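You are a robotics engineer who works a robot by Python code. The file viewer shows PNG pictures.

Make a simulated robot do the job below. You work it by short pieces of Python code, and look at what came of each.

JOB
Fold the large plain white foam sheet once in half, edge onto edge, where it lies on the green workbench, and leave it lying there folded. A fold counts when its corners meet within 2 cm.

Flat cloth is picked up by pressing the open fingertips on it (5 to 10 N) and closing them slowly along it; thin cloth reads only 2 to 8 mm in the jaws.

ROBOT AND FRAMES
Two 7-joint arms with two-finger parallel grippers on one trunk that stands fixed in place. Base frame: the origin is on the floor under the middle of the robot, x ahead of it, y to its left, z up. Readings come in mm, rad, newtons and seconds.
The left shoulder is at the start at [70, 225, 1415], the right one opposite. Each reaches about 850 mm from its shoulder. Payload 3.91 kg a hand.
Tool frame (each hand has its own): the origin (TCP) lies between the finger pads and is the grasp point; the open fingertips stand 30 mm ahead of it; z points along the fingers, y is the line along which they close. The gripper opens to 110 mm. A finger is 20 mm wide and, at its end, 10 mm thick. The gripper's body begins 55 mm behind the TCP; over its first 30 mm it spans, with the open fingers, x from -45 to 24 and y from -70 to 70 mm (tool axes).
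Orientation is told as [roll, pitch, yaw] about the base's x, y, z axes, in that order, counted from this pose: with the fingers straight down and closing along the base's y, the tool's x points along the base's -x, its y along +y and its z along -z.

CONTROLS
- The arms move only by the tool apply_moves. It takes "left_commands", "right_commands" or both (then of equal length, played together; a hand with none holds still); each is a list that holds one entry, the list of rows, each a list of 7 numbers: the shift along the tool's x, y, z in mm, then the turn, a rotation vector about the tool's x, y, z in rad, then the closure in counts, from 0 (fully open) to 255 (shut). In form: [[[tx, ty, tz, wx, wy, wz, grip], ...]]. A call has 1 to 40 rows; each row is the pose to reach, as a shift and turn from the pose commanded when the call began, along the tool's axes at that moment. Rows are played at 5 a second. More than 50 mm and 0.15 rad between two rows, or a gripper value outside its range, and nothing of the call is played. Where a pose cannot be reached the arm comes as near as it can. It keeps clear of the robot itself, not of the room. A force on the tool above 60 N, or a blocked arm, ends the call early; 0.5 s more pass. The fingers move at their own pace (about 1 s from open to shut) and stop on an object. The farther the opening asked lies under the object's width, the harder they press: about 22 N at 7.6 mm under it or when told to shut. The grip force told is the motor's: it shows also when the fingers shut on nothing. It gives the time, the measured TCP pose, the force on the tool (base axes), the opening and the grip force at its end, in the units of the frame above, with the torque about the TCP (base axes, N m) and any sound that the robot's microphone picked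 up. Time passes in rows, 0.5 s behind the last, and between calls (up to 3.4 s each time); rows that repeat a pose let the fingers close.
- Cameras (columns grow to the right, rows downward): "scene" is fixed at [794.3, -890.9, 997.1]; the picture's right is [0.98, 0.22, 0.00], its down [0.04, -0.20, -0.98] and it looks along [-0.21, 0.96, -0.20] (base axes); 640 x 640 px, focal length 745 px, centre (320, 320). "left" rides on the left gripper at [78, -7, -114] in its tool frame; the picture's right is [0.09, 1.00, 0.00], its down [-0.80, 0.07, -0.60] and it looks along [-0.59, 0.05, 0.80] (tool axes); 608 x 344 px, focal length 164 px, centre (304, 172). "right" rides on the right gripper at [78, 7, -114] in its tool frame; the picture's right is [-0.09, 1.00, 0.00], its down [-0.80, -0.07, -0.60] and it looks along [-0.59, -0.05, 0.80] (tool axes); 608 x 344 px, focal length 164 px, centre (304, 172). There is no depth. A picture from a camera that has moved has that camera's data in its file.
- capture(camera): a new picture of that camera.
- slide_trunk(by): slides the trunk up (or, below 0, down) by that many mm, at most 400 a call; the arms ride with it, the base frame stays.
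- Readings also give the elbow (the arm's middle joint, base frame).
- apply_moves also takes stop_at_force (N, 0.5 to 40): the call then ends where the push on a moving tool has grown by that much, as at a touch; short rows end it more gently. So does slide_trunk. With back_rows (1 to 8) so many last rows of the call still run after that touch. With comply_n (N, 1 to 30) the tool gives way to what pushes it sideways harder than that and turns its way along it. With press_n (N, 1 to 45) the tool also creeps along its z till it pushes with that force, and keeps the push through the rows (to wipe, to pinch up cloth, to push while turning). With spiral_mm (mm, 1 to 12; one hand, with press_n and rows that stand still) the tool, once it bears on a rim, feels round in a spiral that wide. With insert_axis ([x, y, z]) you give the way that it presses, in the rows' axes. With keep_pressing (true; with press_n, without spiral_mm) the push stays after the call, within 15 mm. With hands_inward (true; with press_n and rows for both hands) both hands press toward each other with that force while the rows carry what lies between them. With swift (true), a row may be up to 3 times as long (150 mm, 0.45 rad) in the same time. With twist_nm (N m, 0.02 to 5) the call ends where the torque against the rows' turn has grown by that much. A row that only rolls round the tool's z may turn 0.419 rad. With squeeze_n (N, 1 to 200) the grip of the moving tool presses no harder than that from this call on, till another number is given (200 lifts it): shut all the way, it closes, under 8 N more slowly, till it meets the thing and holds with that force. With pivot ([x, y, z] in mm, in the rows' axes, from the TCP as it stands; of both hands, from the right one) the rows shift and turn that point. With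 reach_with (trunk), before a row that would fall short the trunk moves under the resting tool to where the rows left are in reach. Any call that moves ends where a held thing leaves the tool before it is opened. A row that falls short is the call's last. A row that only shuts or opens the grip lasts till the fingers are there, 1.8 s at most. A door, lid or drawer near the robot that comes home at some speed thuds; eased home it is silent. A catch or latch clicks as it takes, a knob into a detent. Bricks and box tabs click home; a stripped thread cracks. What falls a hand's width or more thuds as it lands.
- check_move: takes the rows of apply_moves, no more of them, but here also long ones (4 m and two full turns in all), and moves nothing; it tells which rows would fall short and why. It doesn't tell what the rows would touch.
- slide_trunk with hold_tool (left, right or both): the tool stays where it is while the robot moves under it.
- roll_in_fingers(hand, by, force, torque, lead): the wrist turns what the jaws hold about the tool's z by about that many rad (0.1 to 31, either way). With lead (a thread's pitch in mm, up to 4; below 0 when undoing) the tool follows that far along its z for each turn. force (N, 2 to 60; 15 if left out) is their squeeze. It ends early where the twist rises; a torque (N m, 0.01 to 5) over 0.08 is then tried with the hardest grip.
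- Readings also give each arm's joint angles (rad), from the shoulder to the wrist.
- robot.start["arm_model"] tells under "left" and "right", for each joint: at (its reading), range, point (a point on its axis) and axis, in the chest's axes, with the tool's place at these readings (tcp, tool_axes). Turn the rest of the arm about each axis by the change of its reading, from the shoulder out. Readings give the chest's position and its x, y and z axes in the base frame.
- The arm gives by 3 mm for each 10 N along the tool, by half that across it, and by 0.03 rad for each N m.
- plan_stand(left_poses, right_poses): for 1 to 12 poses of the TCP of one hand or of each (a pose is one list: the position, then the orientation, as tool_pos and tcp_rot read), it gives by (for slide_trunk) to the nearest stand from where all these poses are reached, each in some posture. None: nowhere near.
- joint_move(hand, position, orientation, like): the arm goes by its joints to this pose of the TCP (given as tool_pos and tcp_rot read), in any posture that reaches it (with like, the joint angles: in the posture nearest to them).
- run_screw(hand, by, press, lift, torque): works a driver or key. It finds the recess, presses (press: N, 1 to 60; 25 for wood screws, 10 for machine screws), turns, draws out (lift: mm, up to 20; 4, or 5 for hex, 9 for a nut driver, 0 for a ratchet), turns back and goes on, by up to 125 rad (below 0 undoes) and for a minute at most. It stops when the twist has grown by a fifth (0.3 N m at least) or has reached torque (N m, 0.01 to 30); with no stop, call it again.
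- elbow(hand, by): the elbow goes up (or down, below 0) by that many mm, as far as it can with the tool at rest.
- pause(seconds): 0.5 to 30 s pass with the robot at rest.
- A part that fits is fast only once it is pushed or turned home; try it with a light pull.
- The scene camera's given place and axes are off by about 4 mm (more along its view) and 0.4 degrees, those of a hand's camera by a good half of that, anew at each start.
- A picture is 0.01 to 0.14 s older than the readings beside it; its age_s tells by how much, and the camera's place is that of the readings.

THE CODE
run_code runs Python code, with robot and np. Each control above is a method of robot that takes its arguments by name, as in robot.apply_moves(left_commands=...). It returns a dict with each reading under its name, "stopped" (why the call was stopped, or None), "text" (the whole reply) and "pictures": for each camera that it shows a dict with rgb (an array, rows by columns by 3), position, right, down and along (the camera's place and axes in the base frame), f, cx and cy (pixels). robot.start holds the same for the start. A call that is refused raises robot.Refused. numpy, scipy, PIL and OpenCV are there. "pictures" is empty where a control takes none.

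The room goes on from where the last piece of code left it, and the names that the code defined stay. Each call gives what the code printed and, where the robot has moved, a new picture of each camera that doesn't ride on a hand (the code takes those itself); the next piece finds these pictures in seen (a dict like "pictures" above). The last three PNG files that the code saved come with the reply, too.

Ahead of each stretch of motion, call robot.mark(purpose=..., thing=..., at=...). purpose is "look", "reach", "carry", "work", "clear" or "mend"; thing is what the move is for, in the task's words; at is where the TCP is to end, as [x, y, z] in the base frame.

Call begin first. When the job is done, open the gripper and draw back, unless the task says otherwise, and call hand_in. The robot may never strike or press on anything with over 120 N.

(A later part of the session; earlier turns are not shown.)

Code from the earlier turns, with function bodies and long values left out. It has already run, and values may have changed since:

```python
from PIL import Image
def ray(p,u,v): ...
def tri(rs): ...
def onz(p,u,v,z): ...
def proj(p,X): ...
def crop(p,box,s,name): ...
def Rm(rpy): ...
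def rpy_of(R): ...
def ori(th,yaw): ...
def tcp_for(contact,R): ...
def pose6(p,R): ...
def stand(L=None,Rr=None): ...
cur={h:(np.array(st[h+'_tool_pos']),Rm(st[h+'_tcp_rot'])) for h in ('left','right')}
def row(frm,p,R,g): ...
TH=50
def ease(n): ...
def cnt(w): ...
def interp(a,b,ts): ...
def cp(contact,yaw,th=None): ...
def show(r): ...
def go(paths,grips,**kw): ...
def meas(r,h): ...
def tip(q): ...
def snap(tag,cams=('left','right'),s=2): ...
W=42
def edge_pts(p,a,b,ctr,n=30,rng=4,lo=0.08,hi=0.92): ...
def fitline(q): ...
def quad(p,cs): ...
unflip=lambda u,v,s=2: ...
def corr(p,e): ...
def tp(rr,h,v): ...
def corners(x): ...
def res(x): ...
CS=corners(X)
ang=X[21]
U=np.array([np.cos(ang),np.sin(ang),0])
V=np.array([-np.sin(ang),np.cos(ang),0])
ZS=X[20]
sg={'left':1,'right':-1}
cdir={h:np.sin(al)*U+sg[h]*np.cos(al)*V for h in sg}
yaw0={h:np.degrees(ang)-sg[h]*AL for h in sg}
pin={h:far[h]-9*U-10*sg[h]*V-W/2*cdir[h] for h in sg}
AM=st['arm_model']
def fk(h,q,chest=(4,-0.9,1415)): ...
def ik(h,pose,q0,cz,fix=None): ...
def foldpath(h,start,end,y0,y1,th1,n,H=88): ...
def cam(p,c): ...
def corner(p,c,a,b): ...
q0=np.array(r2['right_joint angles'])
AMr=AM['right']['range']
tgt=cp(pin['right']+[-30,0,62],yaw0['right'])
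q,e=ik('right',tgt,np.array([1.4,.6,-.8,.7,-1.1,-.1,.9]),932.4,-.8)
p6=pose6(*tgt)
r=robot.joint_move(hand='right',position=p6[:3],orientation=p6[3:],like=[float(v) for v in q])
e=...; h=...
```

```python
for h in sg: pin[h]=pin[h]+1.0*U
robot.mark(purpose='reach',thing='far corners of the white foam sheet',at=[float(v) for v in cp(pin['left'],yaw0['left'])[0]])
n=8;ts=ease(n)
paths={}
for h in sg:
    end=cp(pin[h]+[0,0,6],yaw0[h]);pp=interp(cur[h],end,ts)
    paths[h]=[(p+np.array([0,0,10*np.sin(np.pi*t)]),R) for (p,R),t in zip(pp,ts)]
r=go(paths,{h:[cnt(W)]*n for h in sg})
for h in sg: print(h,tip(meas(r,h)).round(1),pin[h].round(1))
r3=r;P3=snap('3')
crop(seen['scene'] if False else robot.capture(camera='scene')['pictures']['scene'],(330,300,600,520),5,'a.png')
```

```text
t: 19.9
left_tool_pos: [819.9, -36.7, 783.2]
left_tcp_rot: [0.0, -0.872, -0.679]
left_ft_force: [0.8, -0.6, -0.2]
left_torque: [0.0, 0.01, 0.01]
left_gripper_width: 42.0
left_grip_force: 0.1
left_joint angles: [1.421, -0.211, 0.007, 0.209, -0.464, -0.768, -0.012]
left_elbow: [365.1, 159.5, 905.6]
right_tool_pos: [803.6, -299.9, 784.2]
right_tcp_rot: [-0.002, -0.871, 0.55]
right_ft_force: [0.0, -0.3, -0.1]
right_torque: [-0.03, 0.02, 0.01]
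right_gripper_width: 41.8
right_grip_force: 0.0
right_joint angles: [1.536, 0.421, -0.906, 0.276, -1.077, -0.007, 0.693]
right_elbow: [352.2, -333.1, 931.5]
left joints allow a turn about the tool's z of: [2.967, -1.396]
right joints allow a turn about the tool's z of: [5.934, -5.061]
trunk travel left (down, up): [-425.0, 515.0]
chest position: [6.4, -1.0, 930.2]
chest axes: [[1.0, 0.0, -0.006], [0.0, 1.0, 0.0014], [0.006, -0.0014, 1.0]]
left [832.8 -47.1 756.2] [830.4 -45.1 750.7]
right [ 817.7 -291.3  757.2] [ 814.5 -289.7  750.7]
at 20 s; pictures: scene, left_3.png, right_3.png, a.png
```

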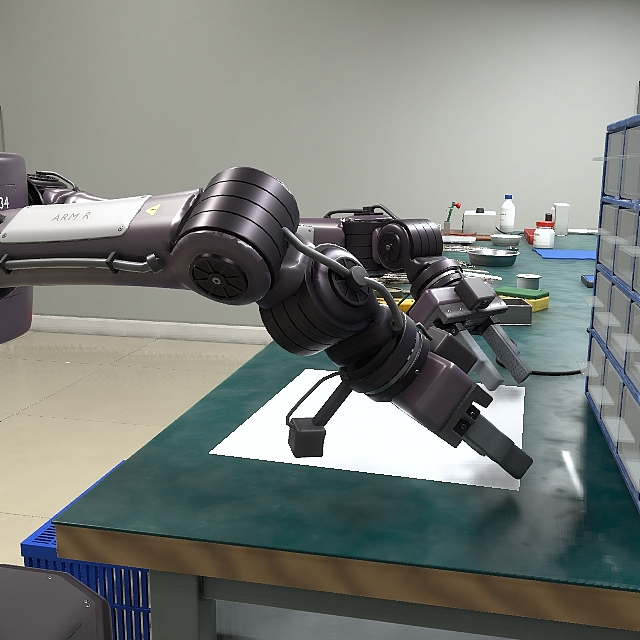

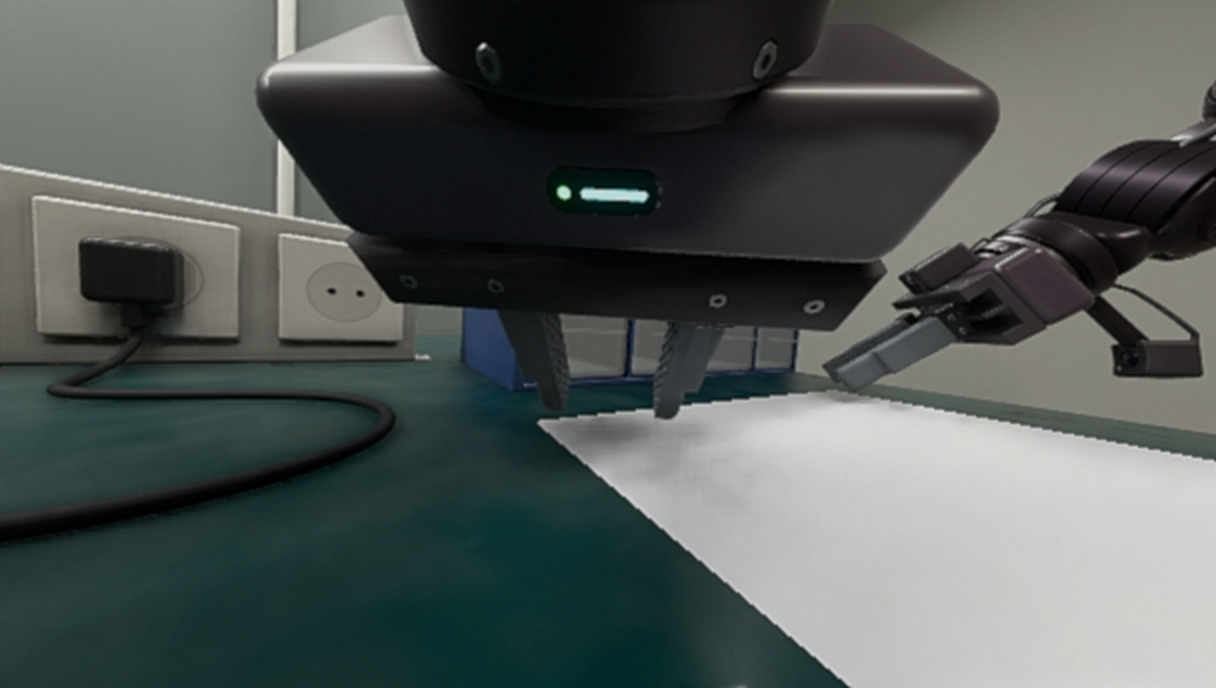

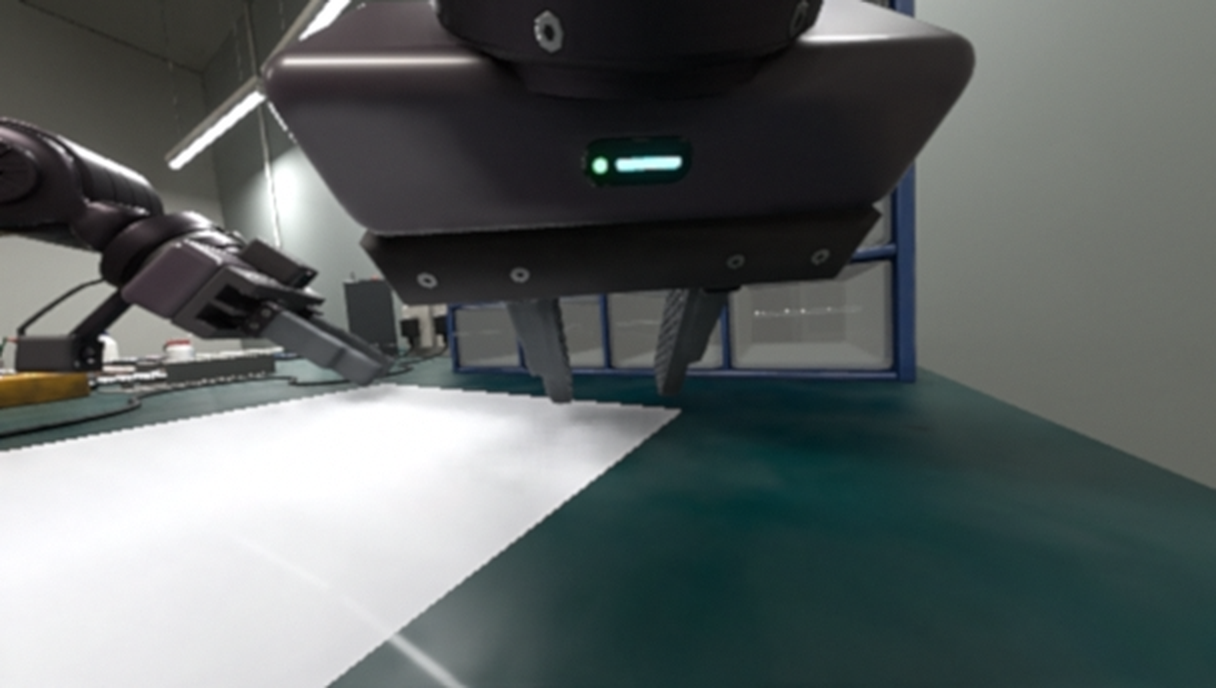

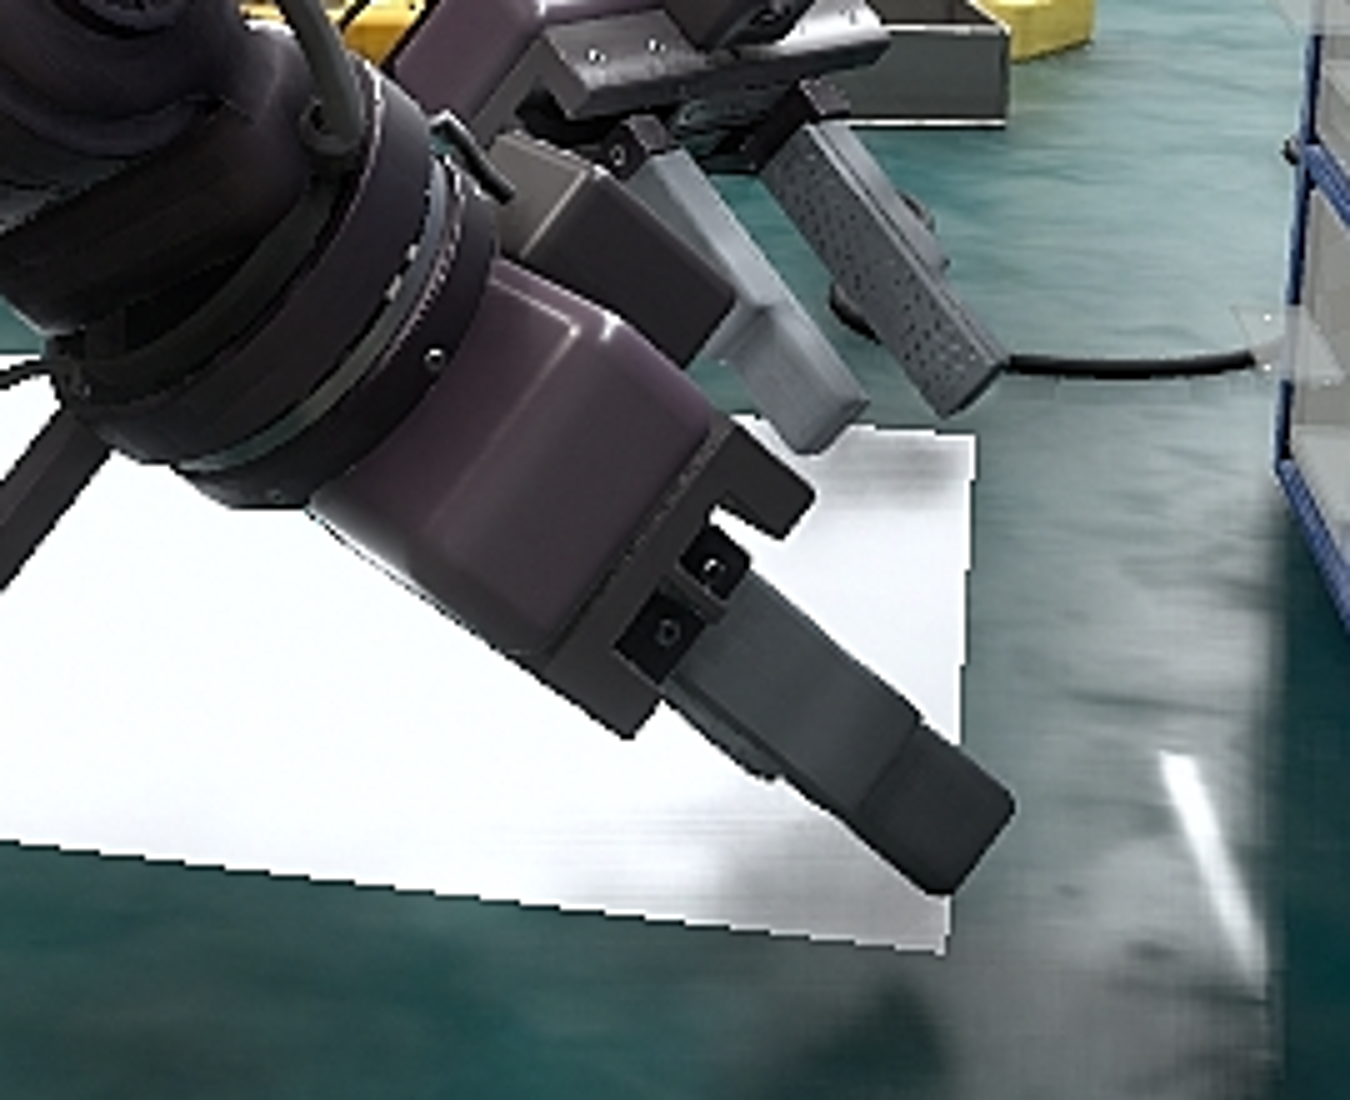

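```python
for h in sg: cur[h]=meas(r3,h)
aim={'left':pin['left']+np.array([0,0,0.]),'right':pin['right']-1.0*U}
paths={h:[cp(aim[h]+[0,0,dz],yaw0[h]) for dz in (3,1,-1,-3,-5)] for h in sg}
r=go(paths,{h:[cnt(W)]*5 for h in sg},stop_at_force=3)
for h in sg: print(h,tip(meas(r,h)).round(1))
r4=r
```

```text
t: 21.3
left_tool_pos: [816.7, -33.2, 778.6]
left_tcp_rot: [0.0, -0.872, -0.679]
left_ft_force: [-0.3, -0.3, 0.3]
left_torque: [0.01, 0.01, -0.03]
left_gripper_width: 42.0
left_grip_force: 0.2
left_joint angles: [1.368, -0.204, -0.014, 0.3, -0.497, -0.798, 0.03]
left_elbow: [360.9, 166.0, 887.7]
right_tool_pos: [799.8, -298.4, 778.3]
right_tcp_rot: [-0.002, -0.871, 0.55]
right_ft_force: [0.2, -0.6, 0.5]
right_torque: [0.0, -0.02, 0.0]
right_gripper_width: 41.9
right_grip_force: 0.1
right_joint angles: [1.421, 0.445, -0.576, 0.396, -1.107, -0.269, 0.583]
right_elbow: [345.0, -343.4, 901.9]
left joints allow a turn about the tool's z of: [3.142, -1.222]
right joints allow a turn about the tool's z of: [5.934, -5.061]
trunk travel left (down, up): [-424.0, 516.0]
chest position: [5.4, -1.2, 926.6]
chest axes: [[1.0, 0.0, -0.0058], [0.0, 1.0, 0.0014], [0.0058, -0.0014, 1.0]]
stopped in row 4 (right hand): the force on the tool changed by as much as was asked; the commanded pose now lies on the row's line, as far along as the tool got
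left [829.6 -43.6 751.6]
right [ 813.9 -289.8  751.3]
at 21 s; pictures: scene
```

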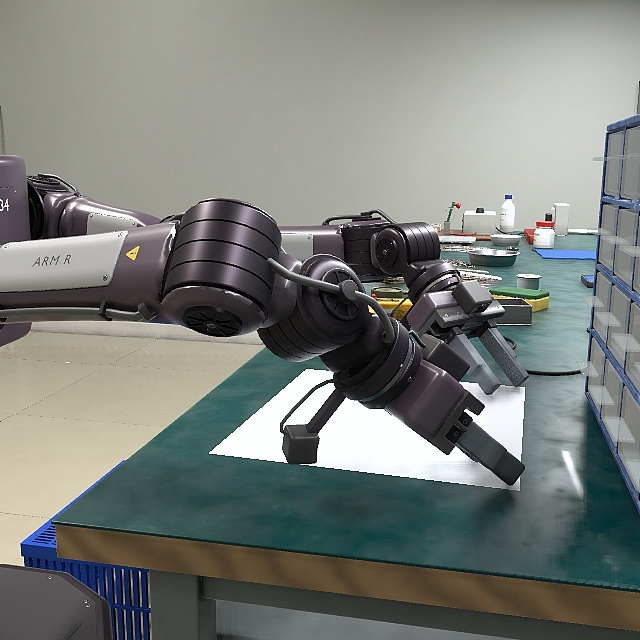

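```python
for h in sg: cur[h]=meas(r4,h)
robot.mark(purpose='work',thing='pinch up the far corners of the white foam sheet',at=[float(v) for v in cur['left'][0]-19*cdir['left']])
ws=[W]*5+list(np.linspace(W,0,13)[1:])+[0]*3
lag=[W]+ws[:-1]
paths={h:[(cur[h][0]-cdir[h]*(W-max(w,4))/2,cur[h][1]) for w in lag] for h in sg}
ax=[float(v) for v in cur['left'][1].T@np.array([0,0,-1.])]
try:
    r=go(paths,{h:[cnt(w) for w in ws] for h in sg},press_n=7,insert_axis=ax)
    for h in sg: print(h,tip(meas(r,h)).round(1))
    r5=r;P5=snap('5')
    crop(robot.capture(camera='scene')['pictures']['scene'],(330,300,600,520),5,'a.png')
except robot.Refused as e: print('refused',e)
```

```text
t: 25.9
left_tool_pos: [804.2, -47.4, 777.9]
left_tcp_rot: [0.018, -0.884, -0.687]
left_ft_force: [0.6, 1.1, 7.9]
left_mean force: [1.47, 1.99, 6.6]
left_torque: [-0.01, -0.11, 0.05]
left_gripper_width: 1.7
left_grip_force: 11.8
left_joint angles: [1.262, -0.213, -0.084, 0.485, -0.527, -0.838, 0.119]
left_elbow: [358.3, 161.2, 856.8]
right_tool_pos: [787.9, -282.3, 777.2]
right_tcp_rot: [-0.003, -0.884, 0.541]
right_ft_force: [1.5, -1.2, 5.8]
right_mean force: [1.7, -1.64, 6.54]
right_torque: [0.03, -0.17, -0.02]
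right_gripper_width: 0.0
right_grip_force: 4.9
right_joint angles: [1.297, 0.496, -0.536, 0.642, -1.107, -0.314, 0.709]
right_elbow: [332.2, -357.8, 871.3]
left joints allow a turn about the tool's z of: [3.491, -1.047]
right joints allow a turn about the tool's z of: [5.934, -5.061]
trunk travel left (down, up): [-424.0, 516.0]
chest position: [4.8, -0.3, 928.0]
chest axes: [[1.0, 0.0, -0.004], [0.0, 1.0, 0.001], [0.004, -0.001, 1.0]]
left [817.6 -57.7 751.1]
right [ 802.4 -273.7  750.4]
at 26 s; pictures: scene, left_5.png, right_5.png, a.png
```

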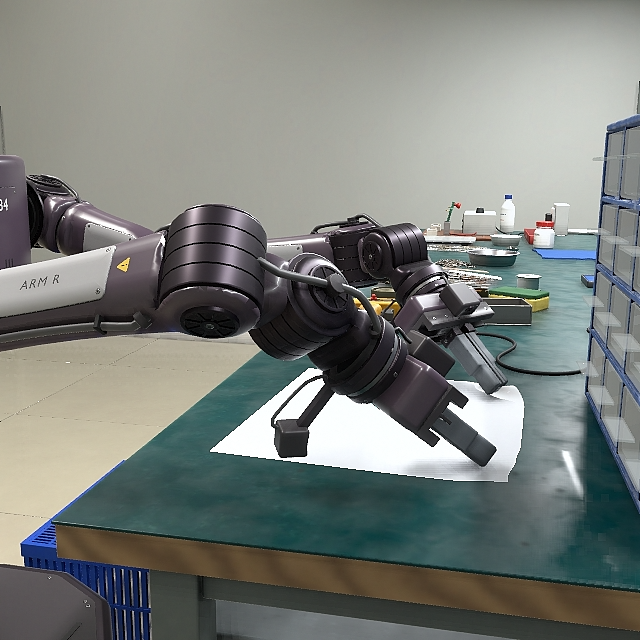

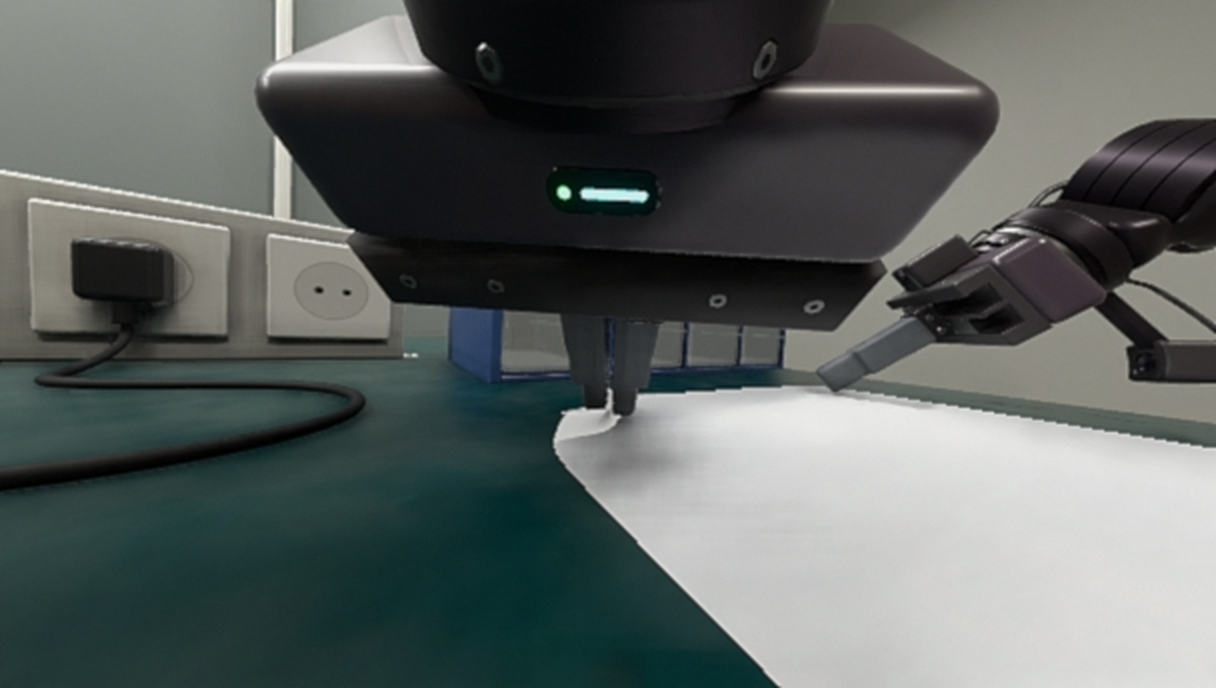

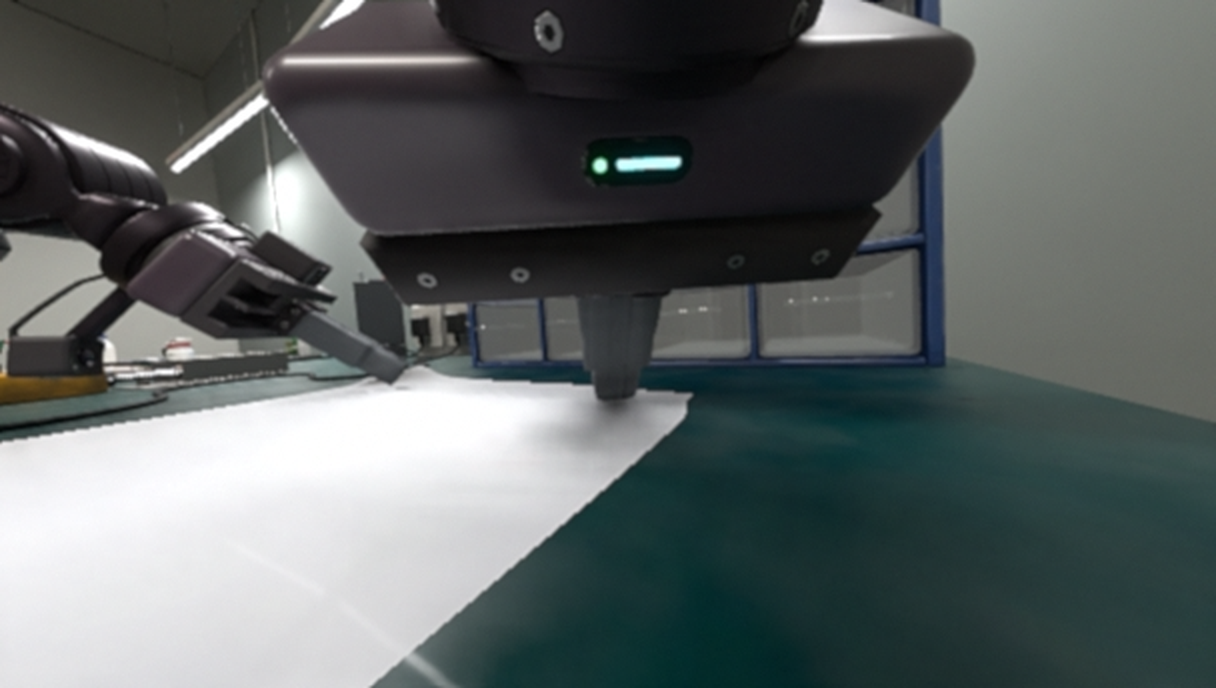

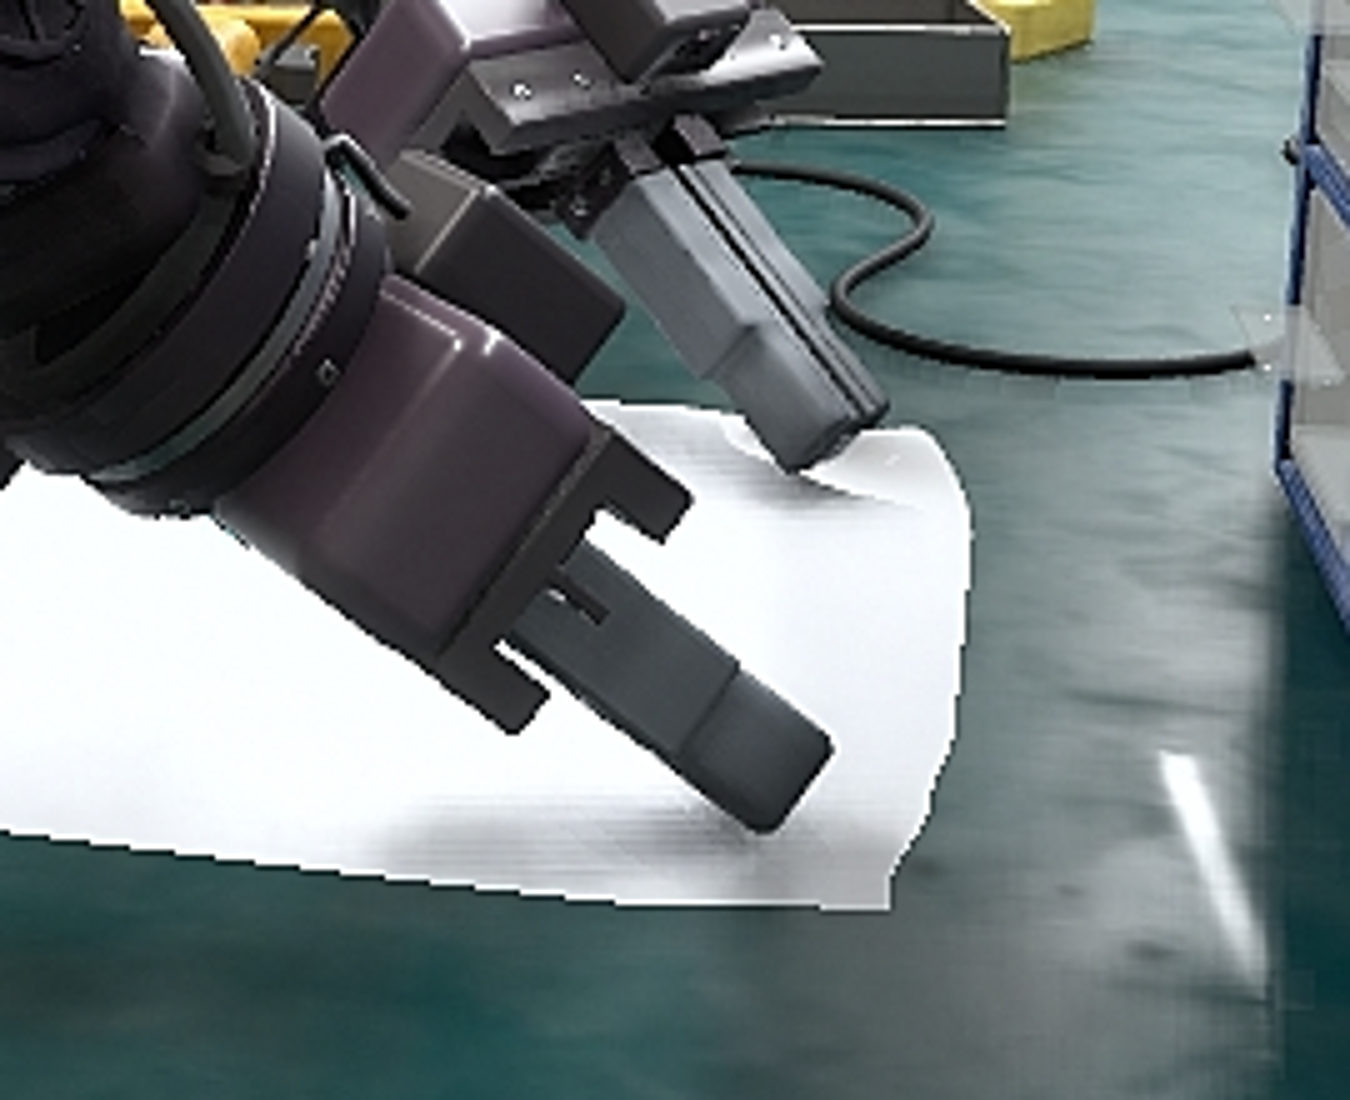

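```python
S5=robot.capture(camera='scene')['pictures']['scene']
def enh(p,box,s,name,lo=150,hi=255,flip=False):
    a=p['rgb'][::-1,::-1] if flip else p['rgb']
    a=np.clip((a.astype(float)-lo)/(hi-lo),0,1)*255
    im=Image.fromarray(a.astype(np.uint8)).crop(box);im.resize((im.width*s,im.height*s),Image.BICUBIC).save(name)
enh(S5,(410,365,540,495),9,'a.png',120,255)
enh(P5['left'],(250,170,450,270),7,'b.png',40,240,True)
enh(P5['right'],(170,165,370,265),7,'c.png',60,255,True)
Sc=cam(S5,'scene')
def uv(Xw): d=np.array(Xw)-CS[0];return np.array([d@U,d@V,Xw[2]-ZS]).round(1)
for q in [(890,910),(890,875),(930,820),(955,740),(970,520),(915,428),(620,905),(0,830)]:
    print(q,uv(onz(Sc,330+q[0]/5,300+q[1]/5,ZS)))
print('A',uv(onz(Sc,209,451.5,ZS)))
print(uv(tri([ray(Sc,508,482),ray(cam(P5['right'],'right'),*unflip(693,394))])[0]))
print([uv(tip(meas(r5,h))) for h in sg])
```

```text
(890, 910) [259.6  14.6   0. ]
(890, 875) [259.1  29.3   0. ]
(930, 820) [264.8  55.8   0. ]
(955, 740) [268.2  96.3   0. ]
(970, 520) [268.5 232.8   0. ]
(915, 428) [254.8 302.1   0. ]
(620, 905) [217.1   3.7   0. ]
(0, 830) [111.7   4.2   0. ]
A [-1.   4.3  0. ]
[259.6  13.8  -0.5]
[array([236.8, 258.9,   0.5]), array([235.7,  42.4,  -0.2])]
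at 26 s; pictures: a.png, b.png, c.png
```

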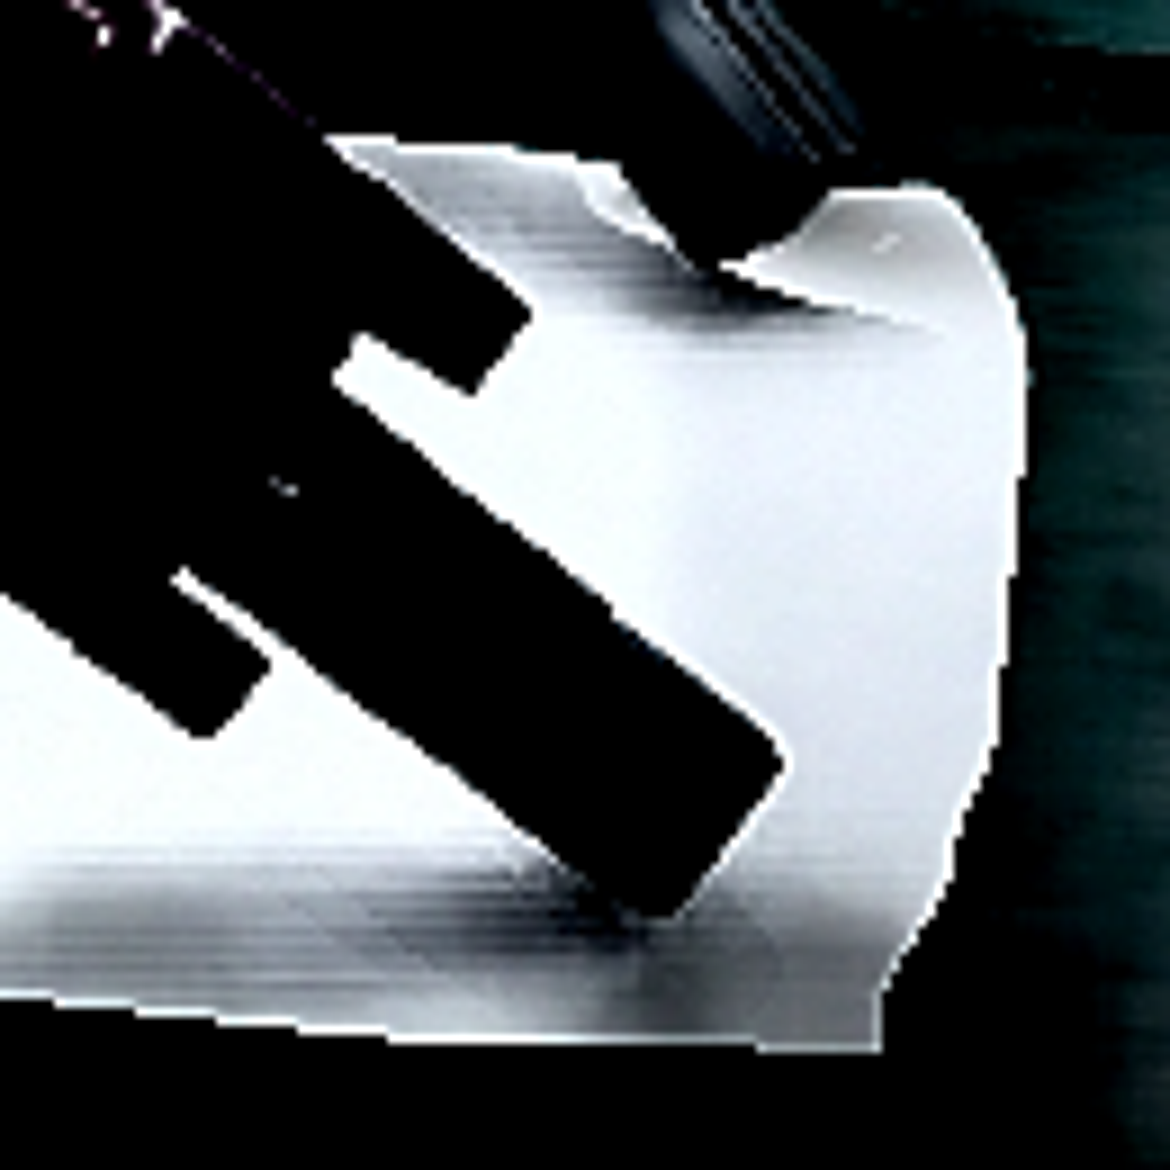

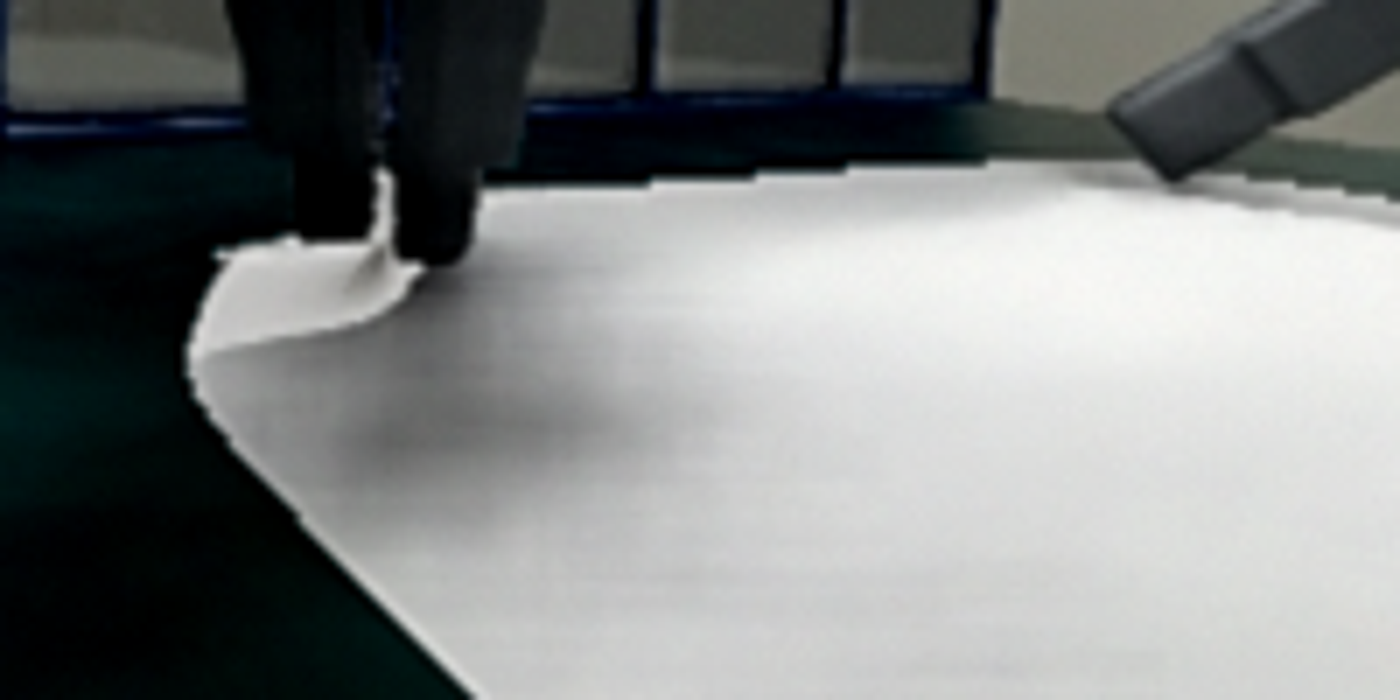

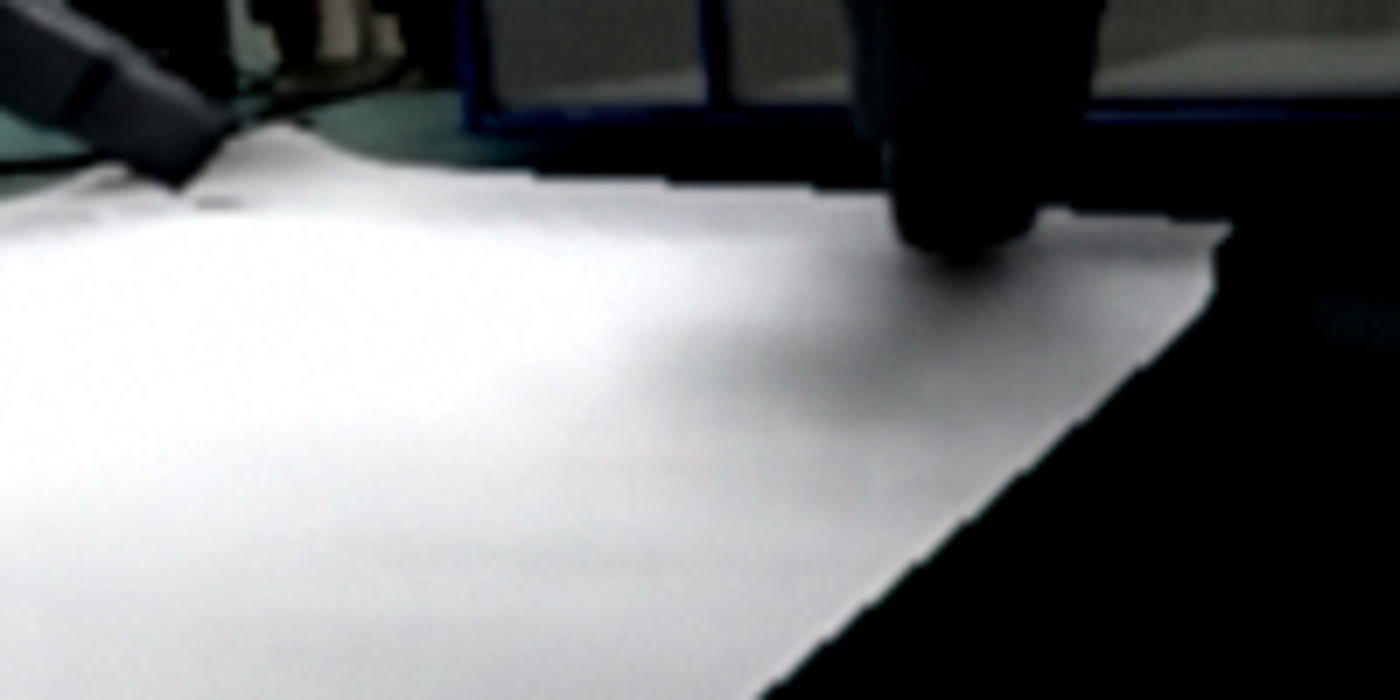

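```python
h='right'
cur[h]=meas(r5,h)
WR=58;ALR=15;THR=36
cdir[h]=np.sin(np.radians(ALR))*U-np.cos(np.radians(ALR))*V;yaw0[h]=np.degrees(ang)+ALR
Dn=CS[0]+268*U+6*V
pin[h]=Dn-13*U+15*V-WR/2*cdir[h]
end=cp(pin[h]+[0,0,5],yaw0[h],THR)
robot.mark(purpose='mend',thing='pinch the far right corner of the foam sheet again',at=[float(v) for v in end[0]])
c0=tip(cur[h]);y_0=np.degrees(r5['right_tcp_rot'][2])
path=[];gs=[]
for t,dz,w in [(0,5,0),(.12,9,14),(.35,11,32),(.6,10,50),(.85,8,WR),(1,5,WR),(1,5,WR)]:
    c=c0+(pin[h]-c0)*t;c[2]=ZS+dz
    path.append(cp(c,y_0+(yaw0[h]-y_0)*t,TH+(THR-TH)*t));gs.append(cnt(w))
print(robot.check_move(right_commands=[[row(cur[h],*q,g) for q,g in zip(path,gs)]])['text'])
r=go({h:path[:-1]},{h:gs[:-1]})
r6=r;P6=snap('6',('right',));S6=robot.capture(camera='scene')['pictures']['scene']
crop(S6,(330,300,600,520),5,'a.png');print(uv(tip(meas(r,h))),uv(pin[h]))
```

```text
every row is in reach
t: 28.5
left_tool_pos: [804.3, -47.4, 777.9]
left_tcp_rot: [0.018, -0.884, -0.687]
left_ft_force: [-0.4, 1.7, 7.7]
left_torque: [-0.06, -0.12, 0.0]
left_gripper_width: 1.7
left_grip_force: 10.8
left_joint angles: [1.26, -0.213, -0.082, 0.49, -0.529, -0.841, 0.12]
left_elbow: [358.3, 161.2, 856.8]
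right_tool_pos: [805.1, -269.7, 782.7]
right_tcp_rot: [-0.003, -0.615, 0.201]
right_ft_force: [-0.3, -0.5, -0.2]
right_torque: [0.03, -0.01, 0.02]
right_gripper_width: 57.9
right_grip_force: 0.1
right_joint angles: [1.548, 0.265, -0.634, 0.253, -1.044, -0.651, 0.894]
right_elbow: [362.3, -292.0, 935.0]
right joints allow a turn about the tool's z of: [4.538, -3.84]
trunk travel left (down, up): [-424.0, 516.0]
chest position: [4.8, 0.1, 928.1]
chest axes: [[1.0, 0.0001, -0.0047], [-0.0001, 1.0, 0.0009], [0.0047, -0.0009, 1.0]]
[247.   48.8   1.7] [247.5  49.    0. ]
at 29 s; pictures: scene, right_6.png, a.png
```

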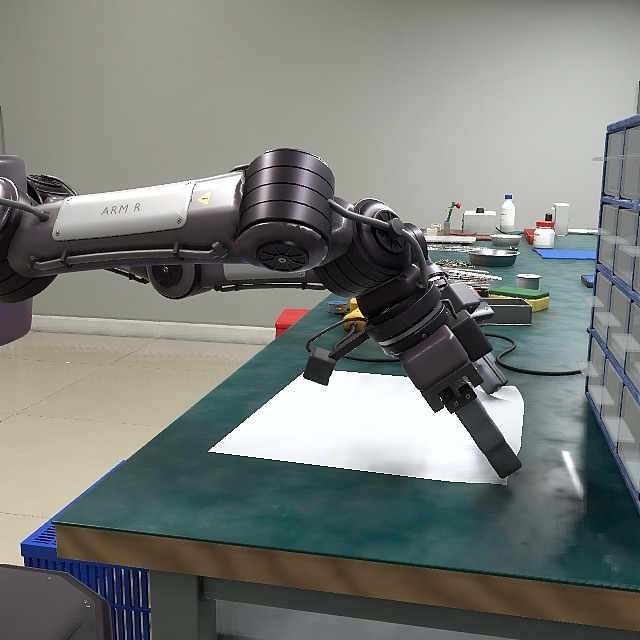

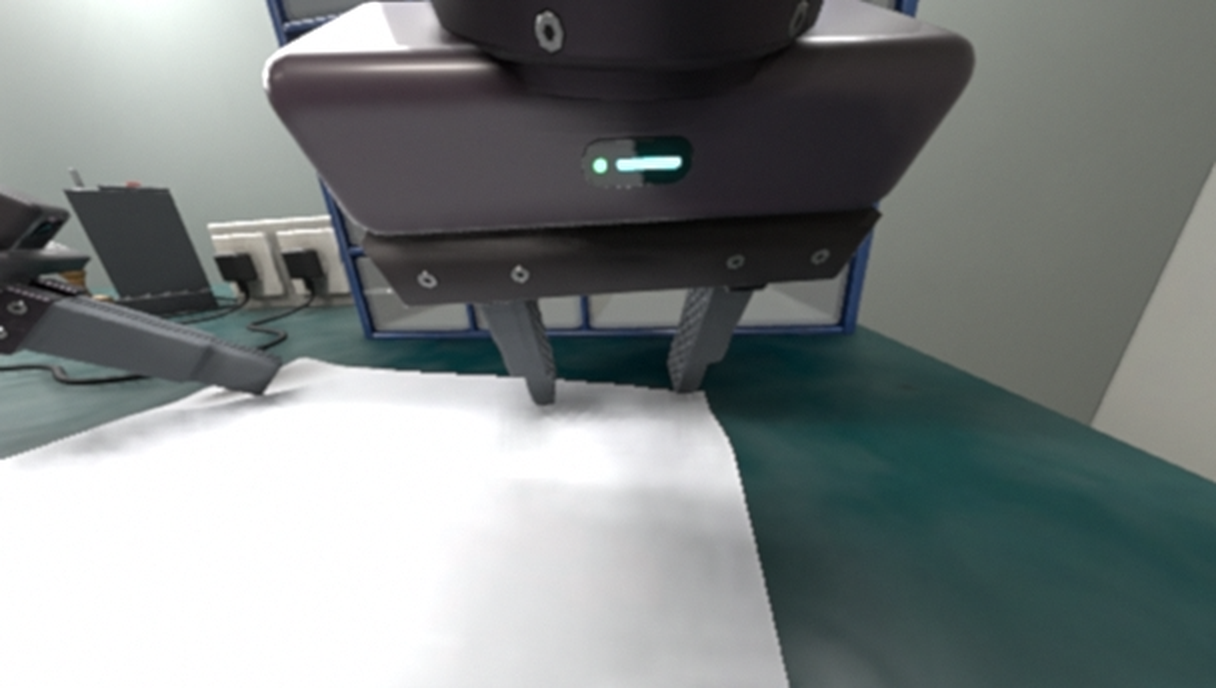

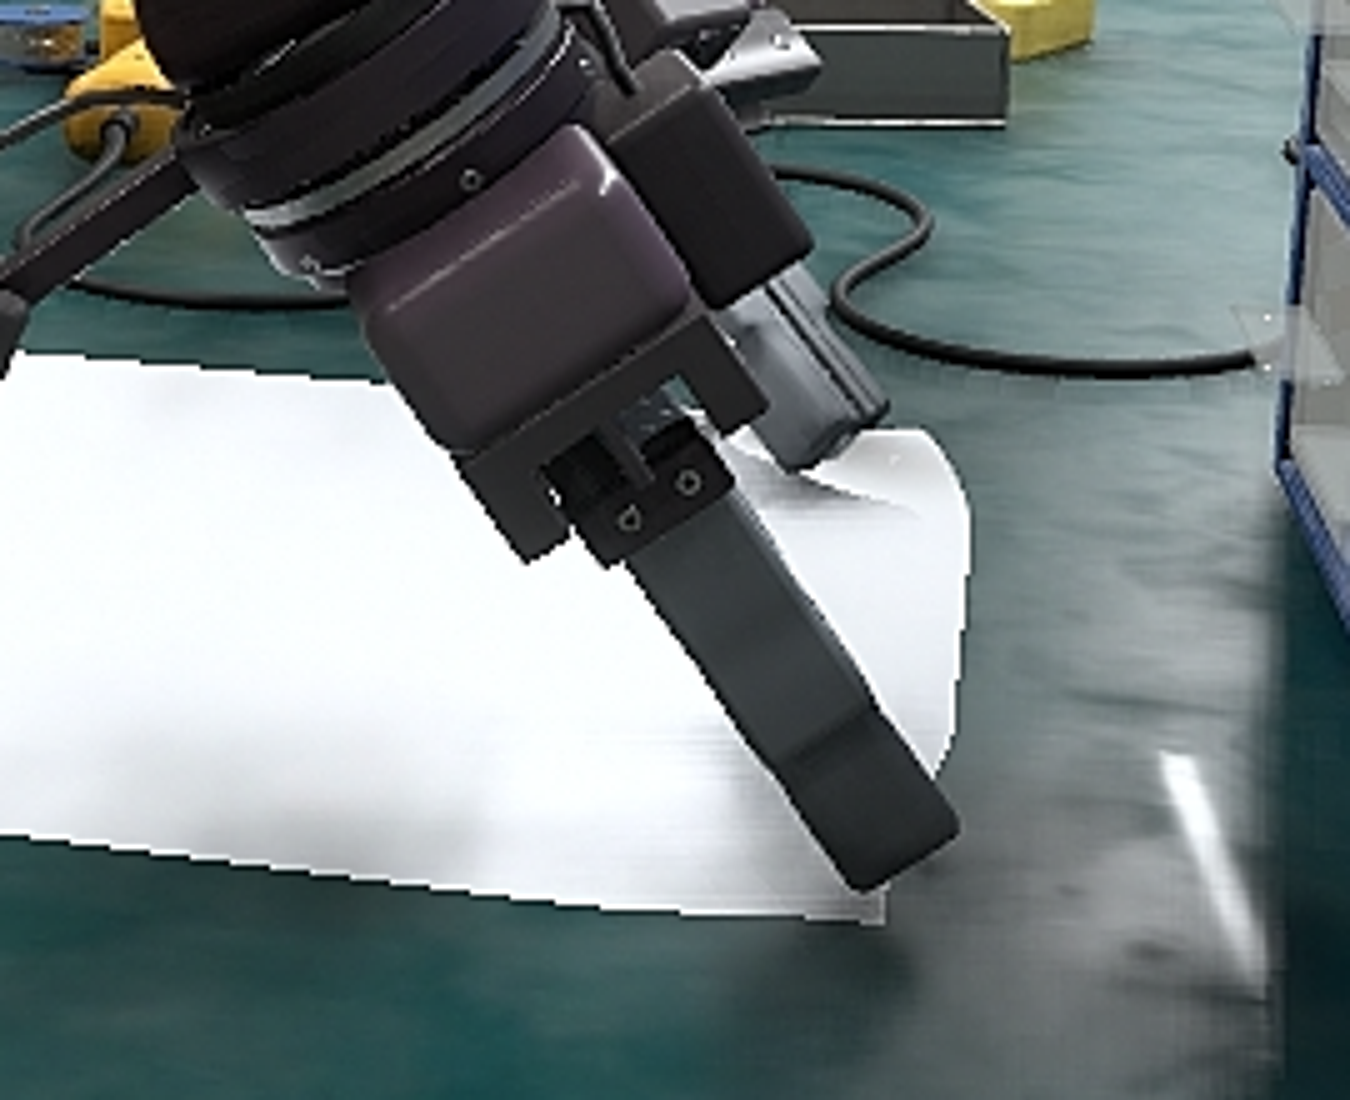

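```python
h='right'
cur[h]=meas(r6,h)
print(uv(onz(cam(S6,'scene'),330+885/5,300+923/5,ZS)),uv(onz(cam(P6['right'],'right'),*unflip(705,392),ZS)))
pin[h]=pin[h]-8*U+4*V
path=[cp((tip(cur[h])+pin[h])/2+[0,0,3],yaw0[h],THR),cp(pin[h]+[0,0,3],yaw0[h],THR),cp(pin[h]+[0,0,1],yaw0[h],THR)]
r=go({h:path},{h:[cnt(WR)]*3})
cur[h]=meas(r,h);print(uv(tip(cur[h])))
ws=[WR]*5+list(np.linspace(WR,0,17)[1:])+[0]*3
lag=[WR]+ws[:-1]
path=[(cur[h][0]-cdir[h]*(WR-max(w,4))/2,cur[h][1]) for w in lag]
ax=[float(v) for v in cur[h][1].T@np.array([0,0,-1.])]
r=go({h:path},{h:[cnt(w) for w in ws]},press_n=9,insert_axis=ax)
r7=r;P7=snap('7');S7=robot.capture(camera='scene')['pictures']['scene']
crop(S7,(330,300,600,520),5,'a.png');print([uv(tip(meas(r,k))) for k in sg])
```

```text
[259.    9.1   0. ] [259.7   6.5   0. ]
t: 29.6
left_tool_pos: [804.3, -47.4, 777.9]
left_tcp_rot: [0.018, -0.884, -0.687]
left_ft_force: [0.3, 1.6, 7.7]
left_torque: [-0.05, -0.1, -0.05]
left_gripper_width: 1.7
left_grip_force: 10.7
left_joint angles: [1.26, -0.213, -0.082, 0.489, -0.529, -0.84, 0.119]
left_elbow: [358.3, 161.2, 856.8]
right_tool_pos: [797.0, -264.0, 780.9]
right_tcp_rot: [-0.001, -0.633, 0.199]
right_ft_force: [0.0, 0.3, 1.1]
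right_torque: [0.02, -0.02, 0.04]
right_gripper_width: 57.9
right_grip_force: 0.0
right_joint angles: [1.464, 0.337, -0.658, 0.473, -1.114, -0.653, 1.038]
right_elbow: [357.4, -313.3, 914.3]
right joints allow a turn about the tool's z of: [5.585, -5.236]
trunk travel left (down, up): [-424.0, 516.0]
chest position: [4.6, 0.1, 928.1]
chest axes: [[1.0, 0.0, -0.0045], [0.0, 1.0, 0.0008], [0.0045, -0.0008, 1.0]]
[239.   54.2   0.1]
t: 34.7
left_tool_pos: [803.8, -47.6, 777.9]
left_tcp_rot: [0.018, -0.884, -0.687]
left_ft_force: [0.3, 1.0, 7.8]
left_mean force: [1.36, 1.19, 7.05]
left_torque: [-0.07, -0.12, -0.02]
left_gripper_width: 1.7
left_grip_force: 11.0
left_joint angles: [1.26, -0.213, -0.084, 0.487, -0.527, -0.838, 0.119]
left_elbow: [358.3, 161.2, 856.8]
right_tool_pos: [790.7, -239.0, 781.5]
right_tcp_rot: [0.003, -0.645, 0.195]
right_ft_force: [2.0, -2.0, 8.1]
right_mean force: [0.35, -3.37, 9.55]
right_torque: [-0.06, -0.17, -0.05]
right_gripper_width: 1.9
right_grip_force: 9.9
right_joint angles: [1.415, 0.337, -0.653, 0.59, -1.129, -0.688, 1.126]
right_elbow: [354.5, -312.8, 897.7]
right joints allow a turn about the tool's z of: [5.585, -5.236]
trunk travel left (down, up): [-424.0, 516.0]
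chest position: [4.3, -0.4, 927.4]
chest axes: [[1.0, 0.0, -0.0037], [0.0, 1.0, 0.0009], [0.0037, -0.0009, 1.0]]
[array([236.5, 258.7,   0.5]), array([231.5,  78.9,   0.8])]
at 35 s; pictures: scene, left_7.png, right_7.png, a.png
```

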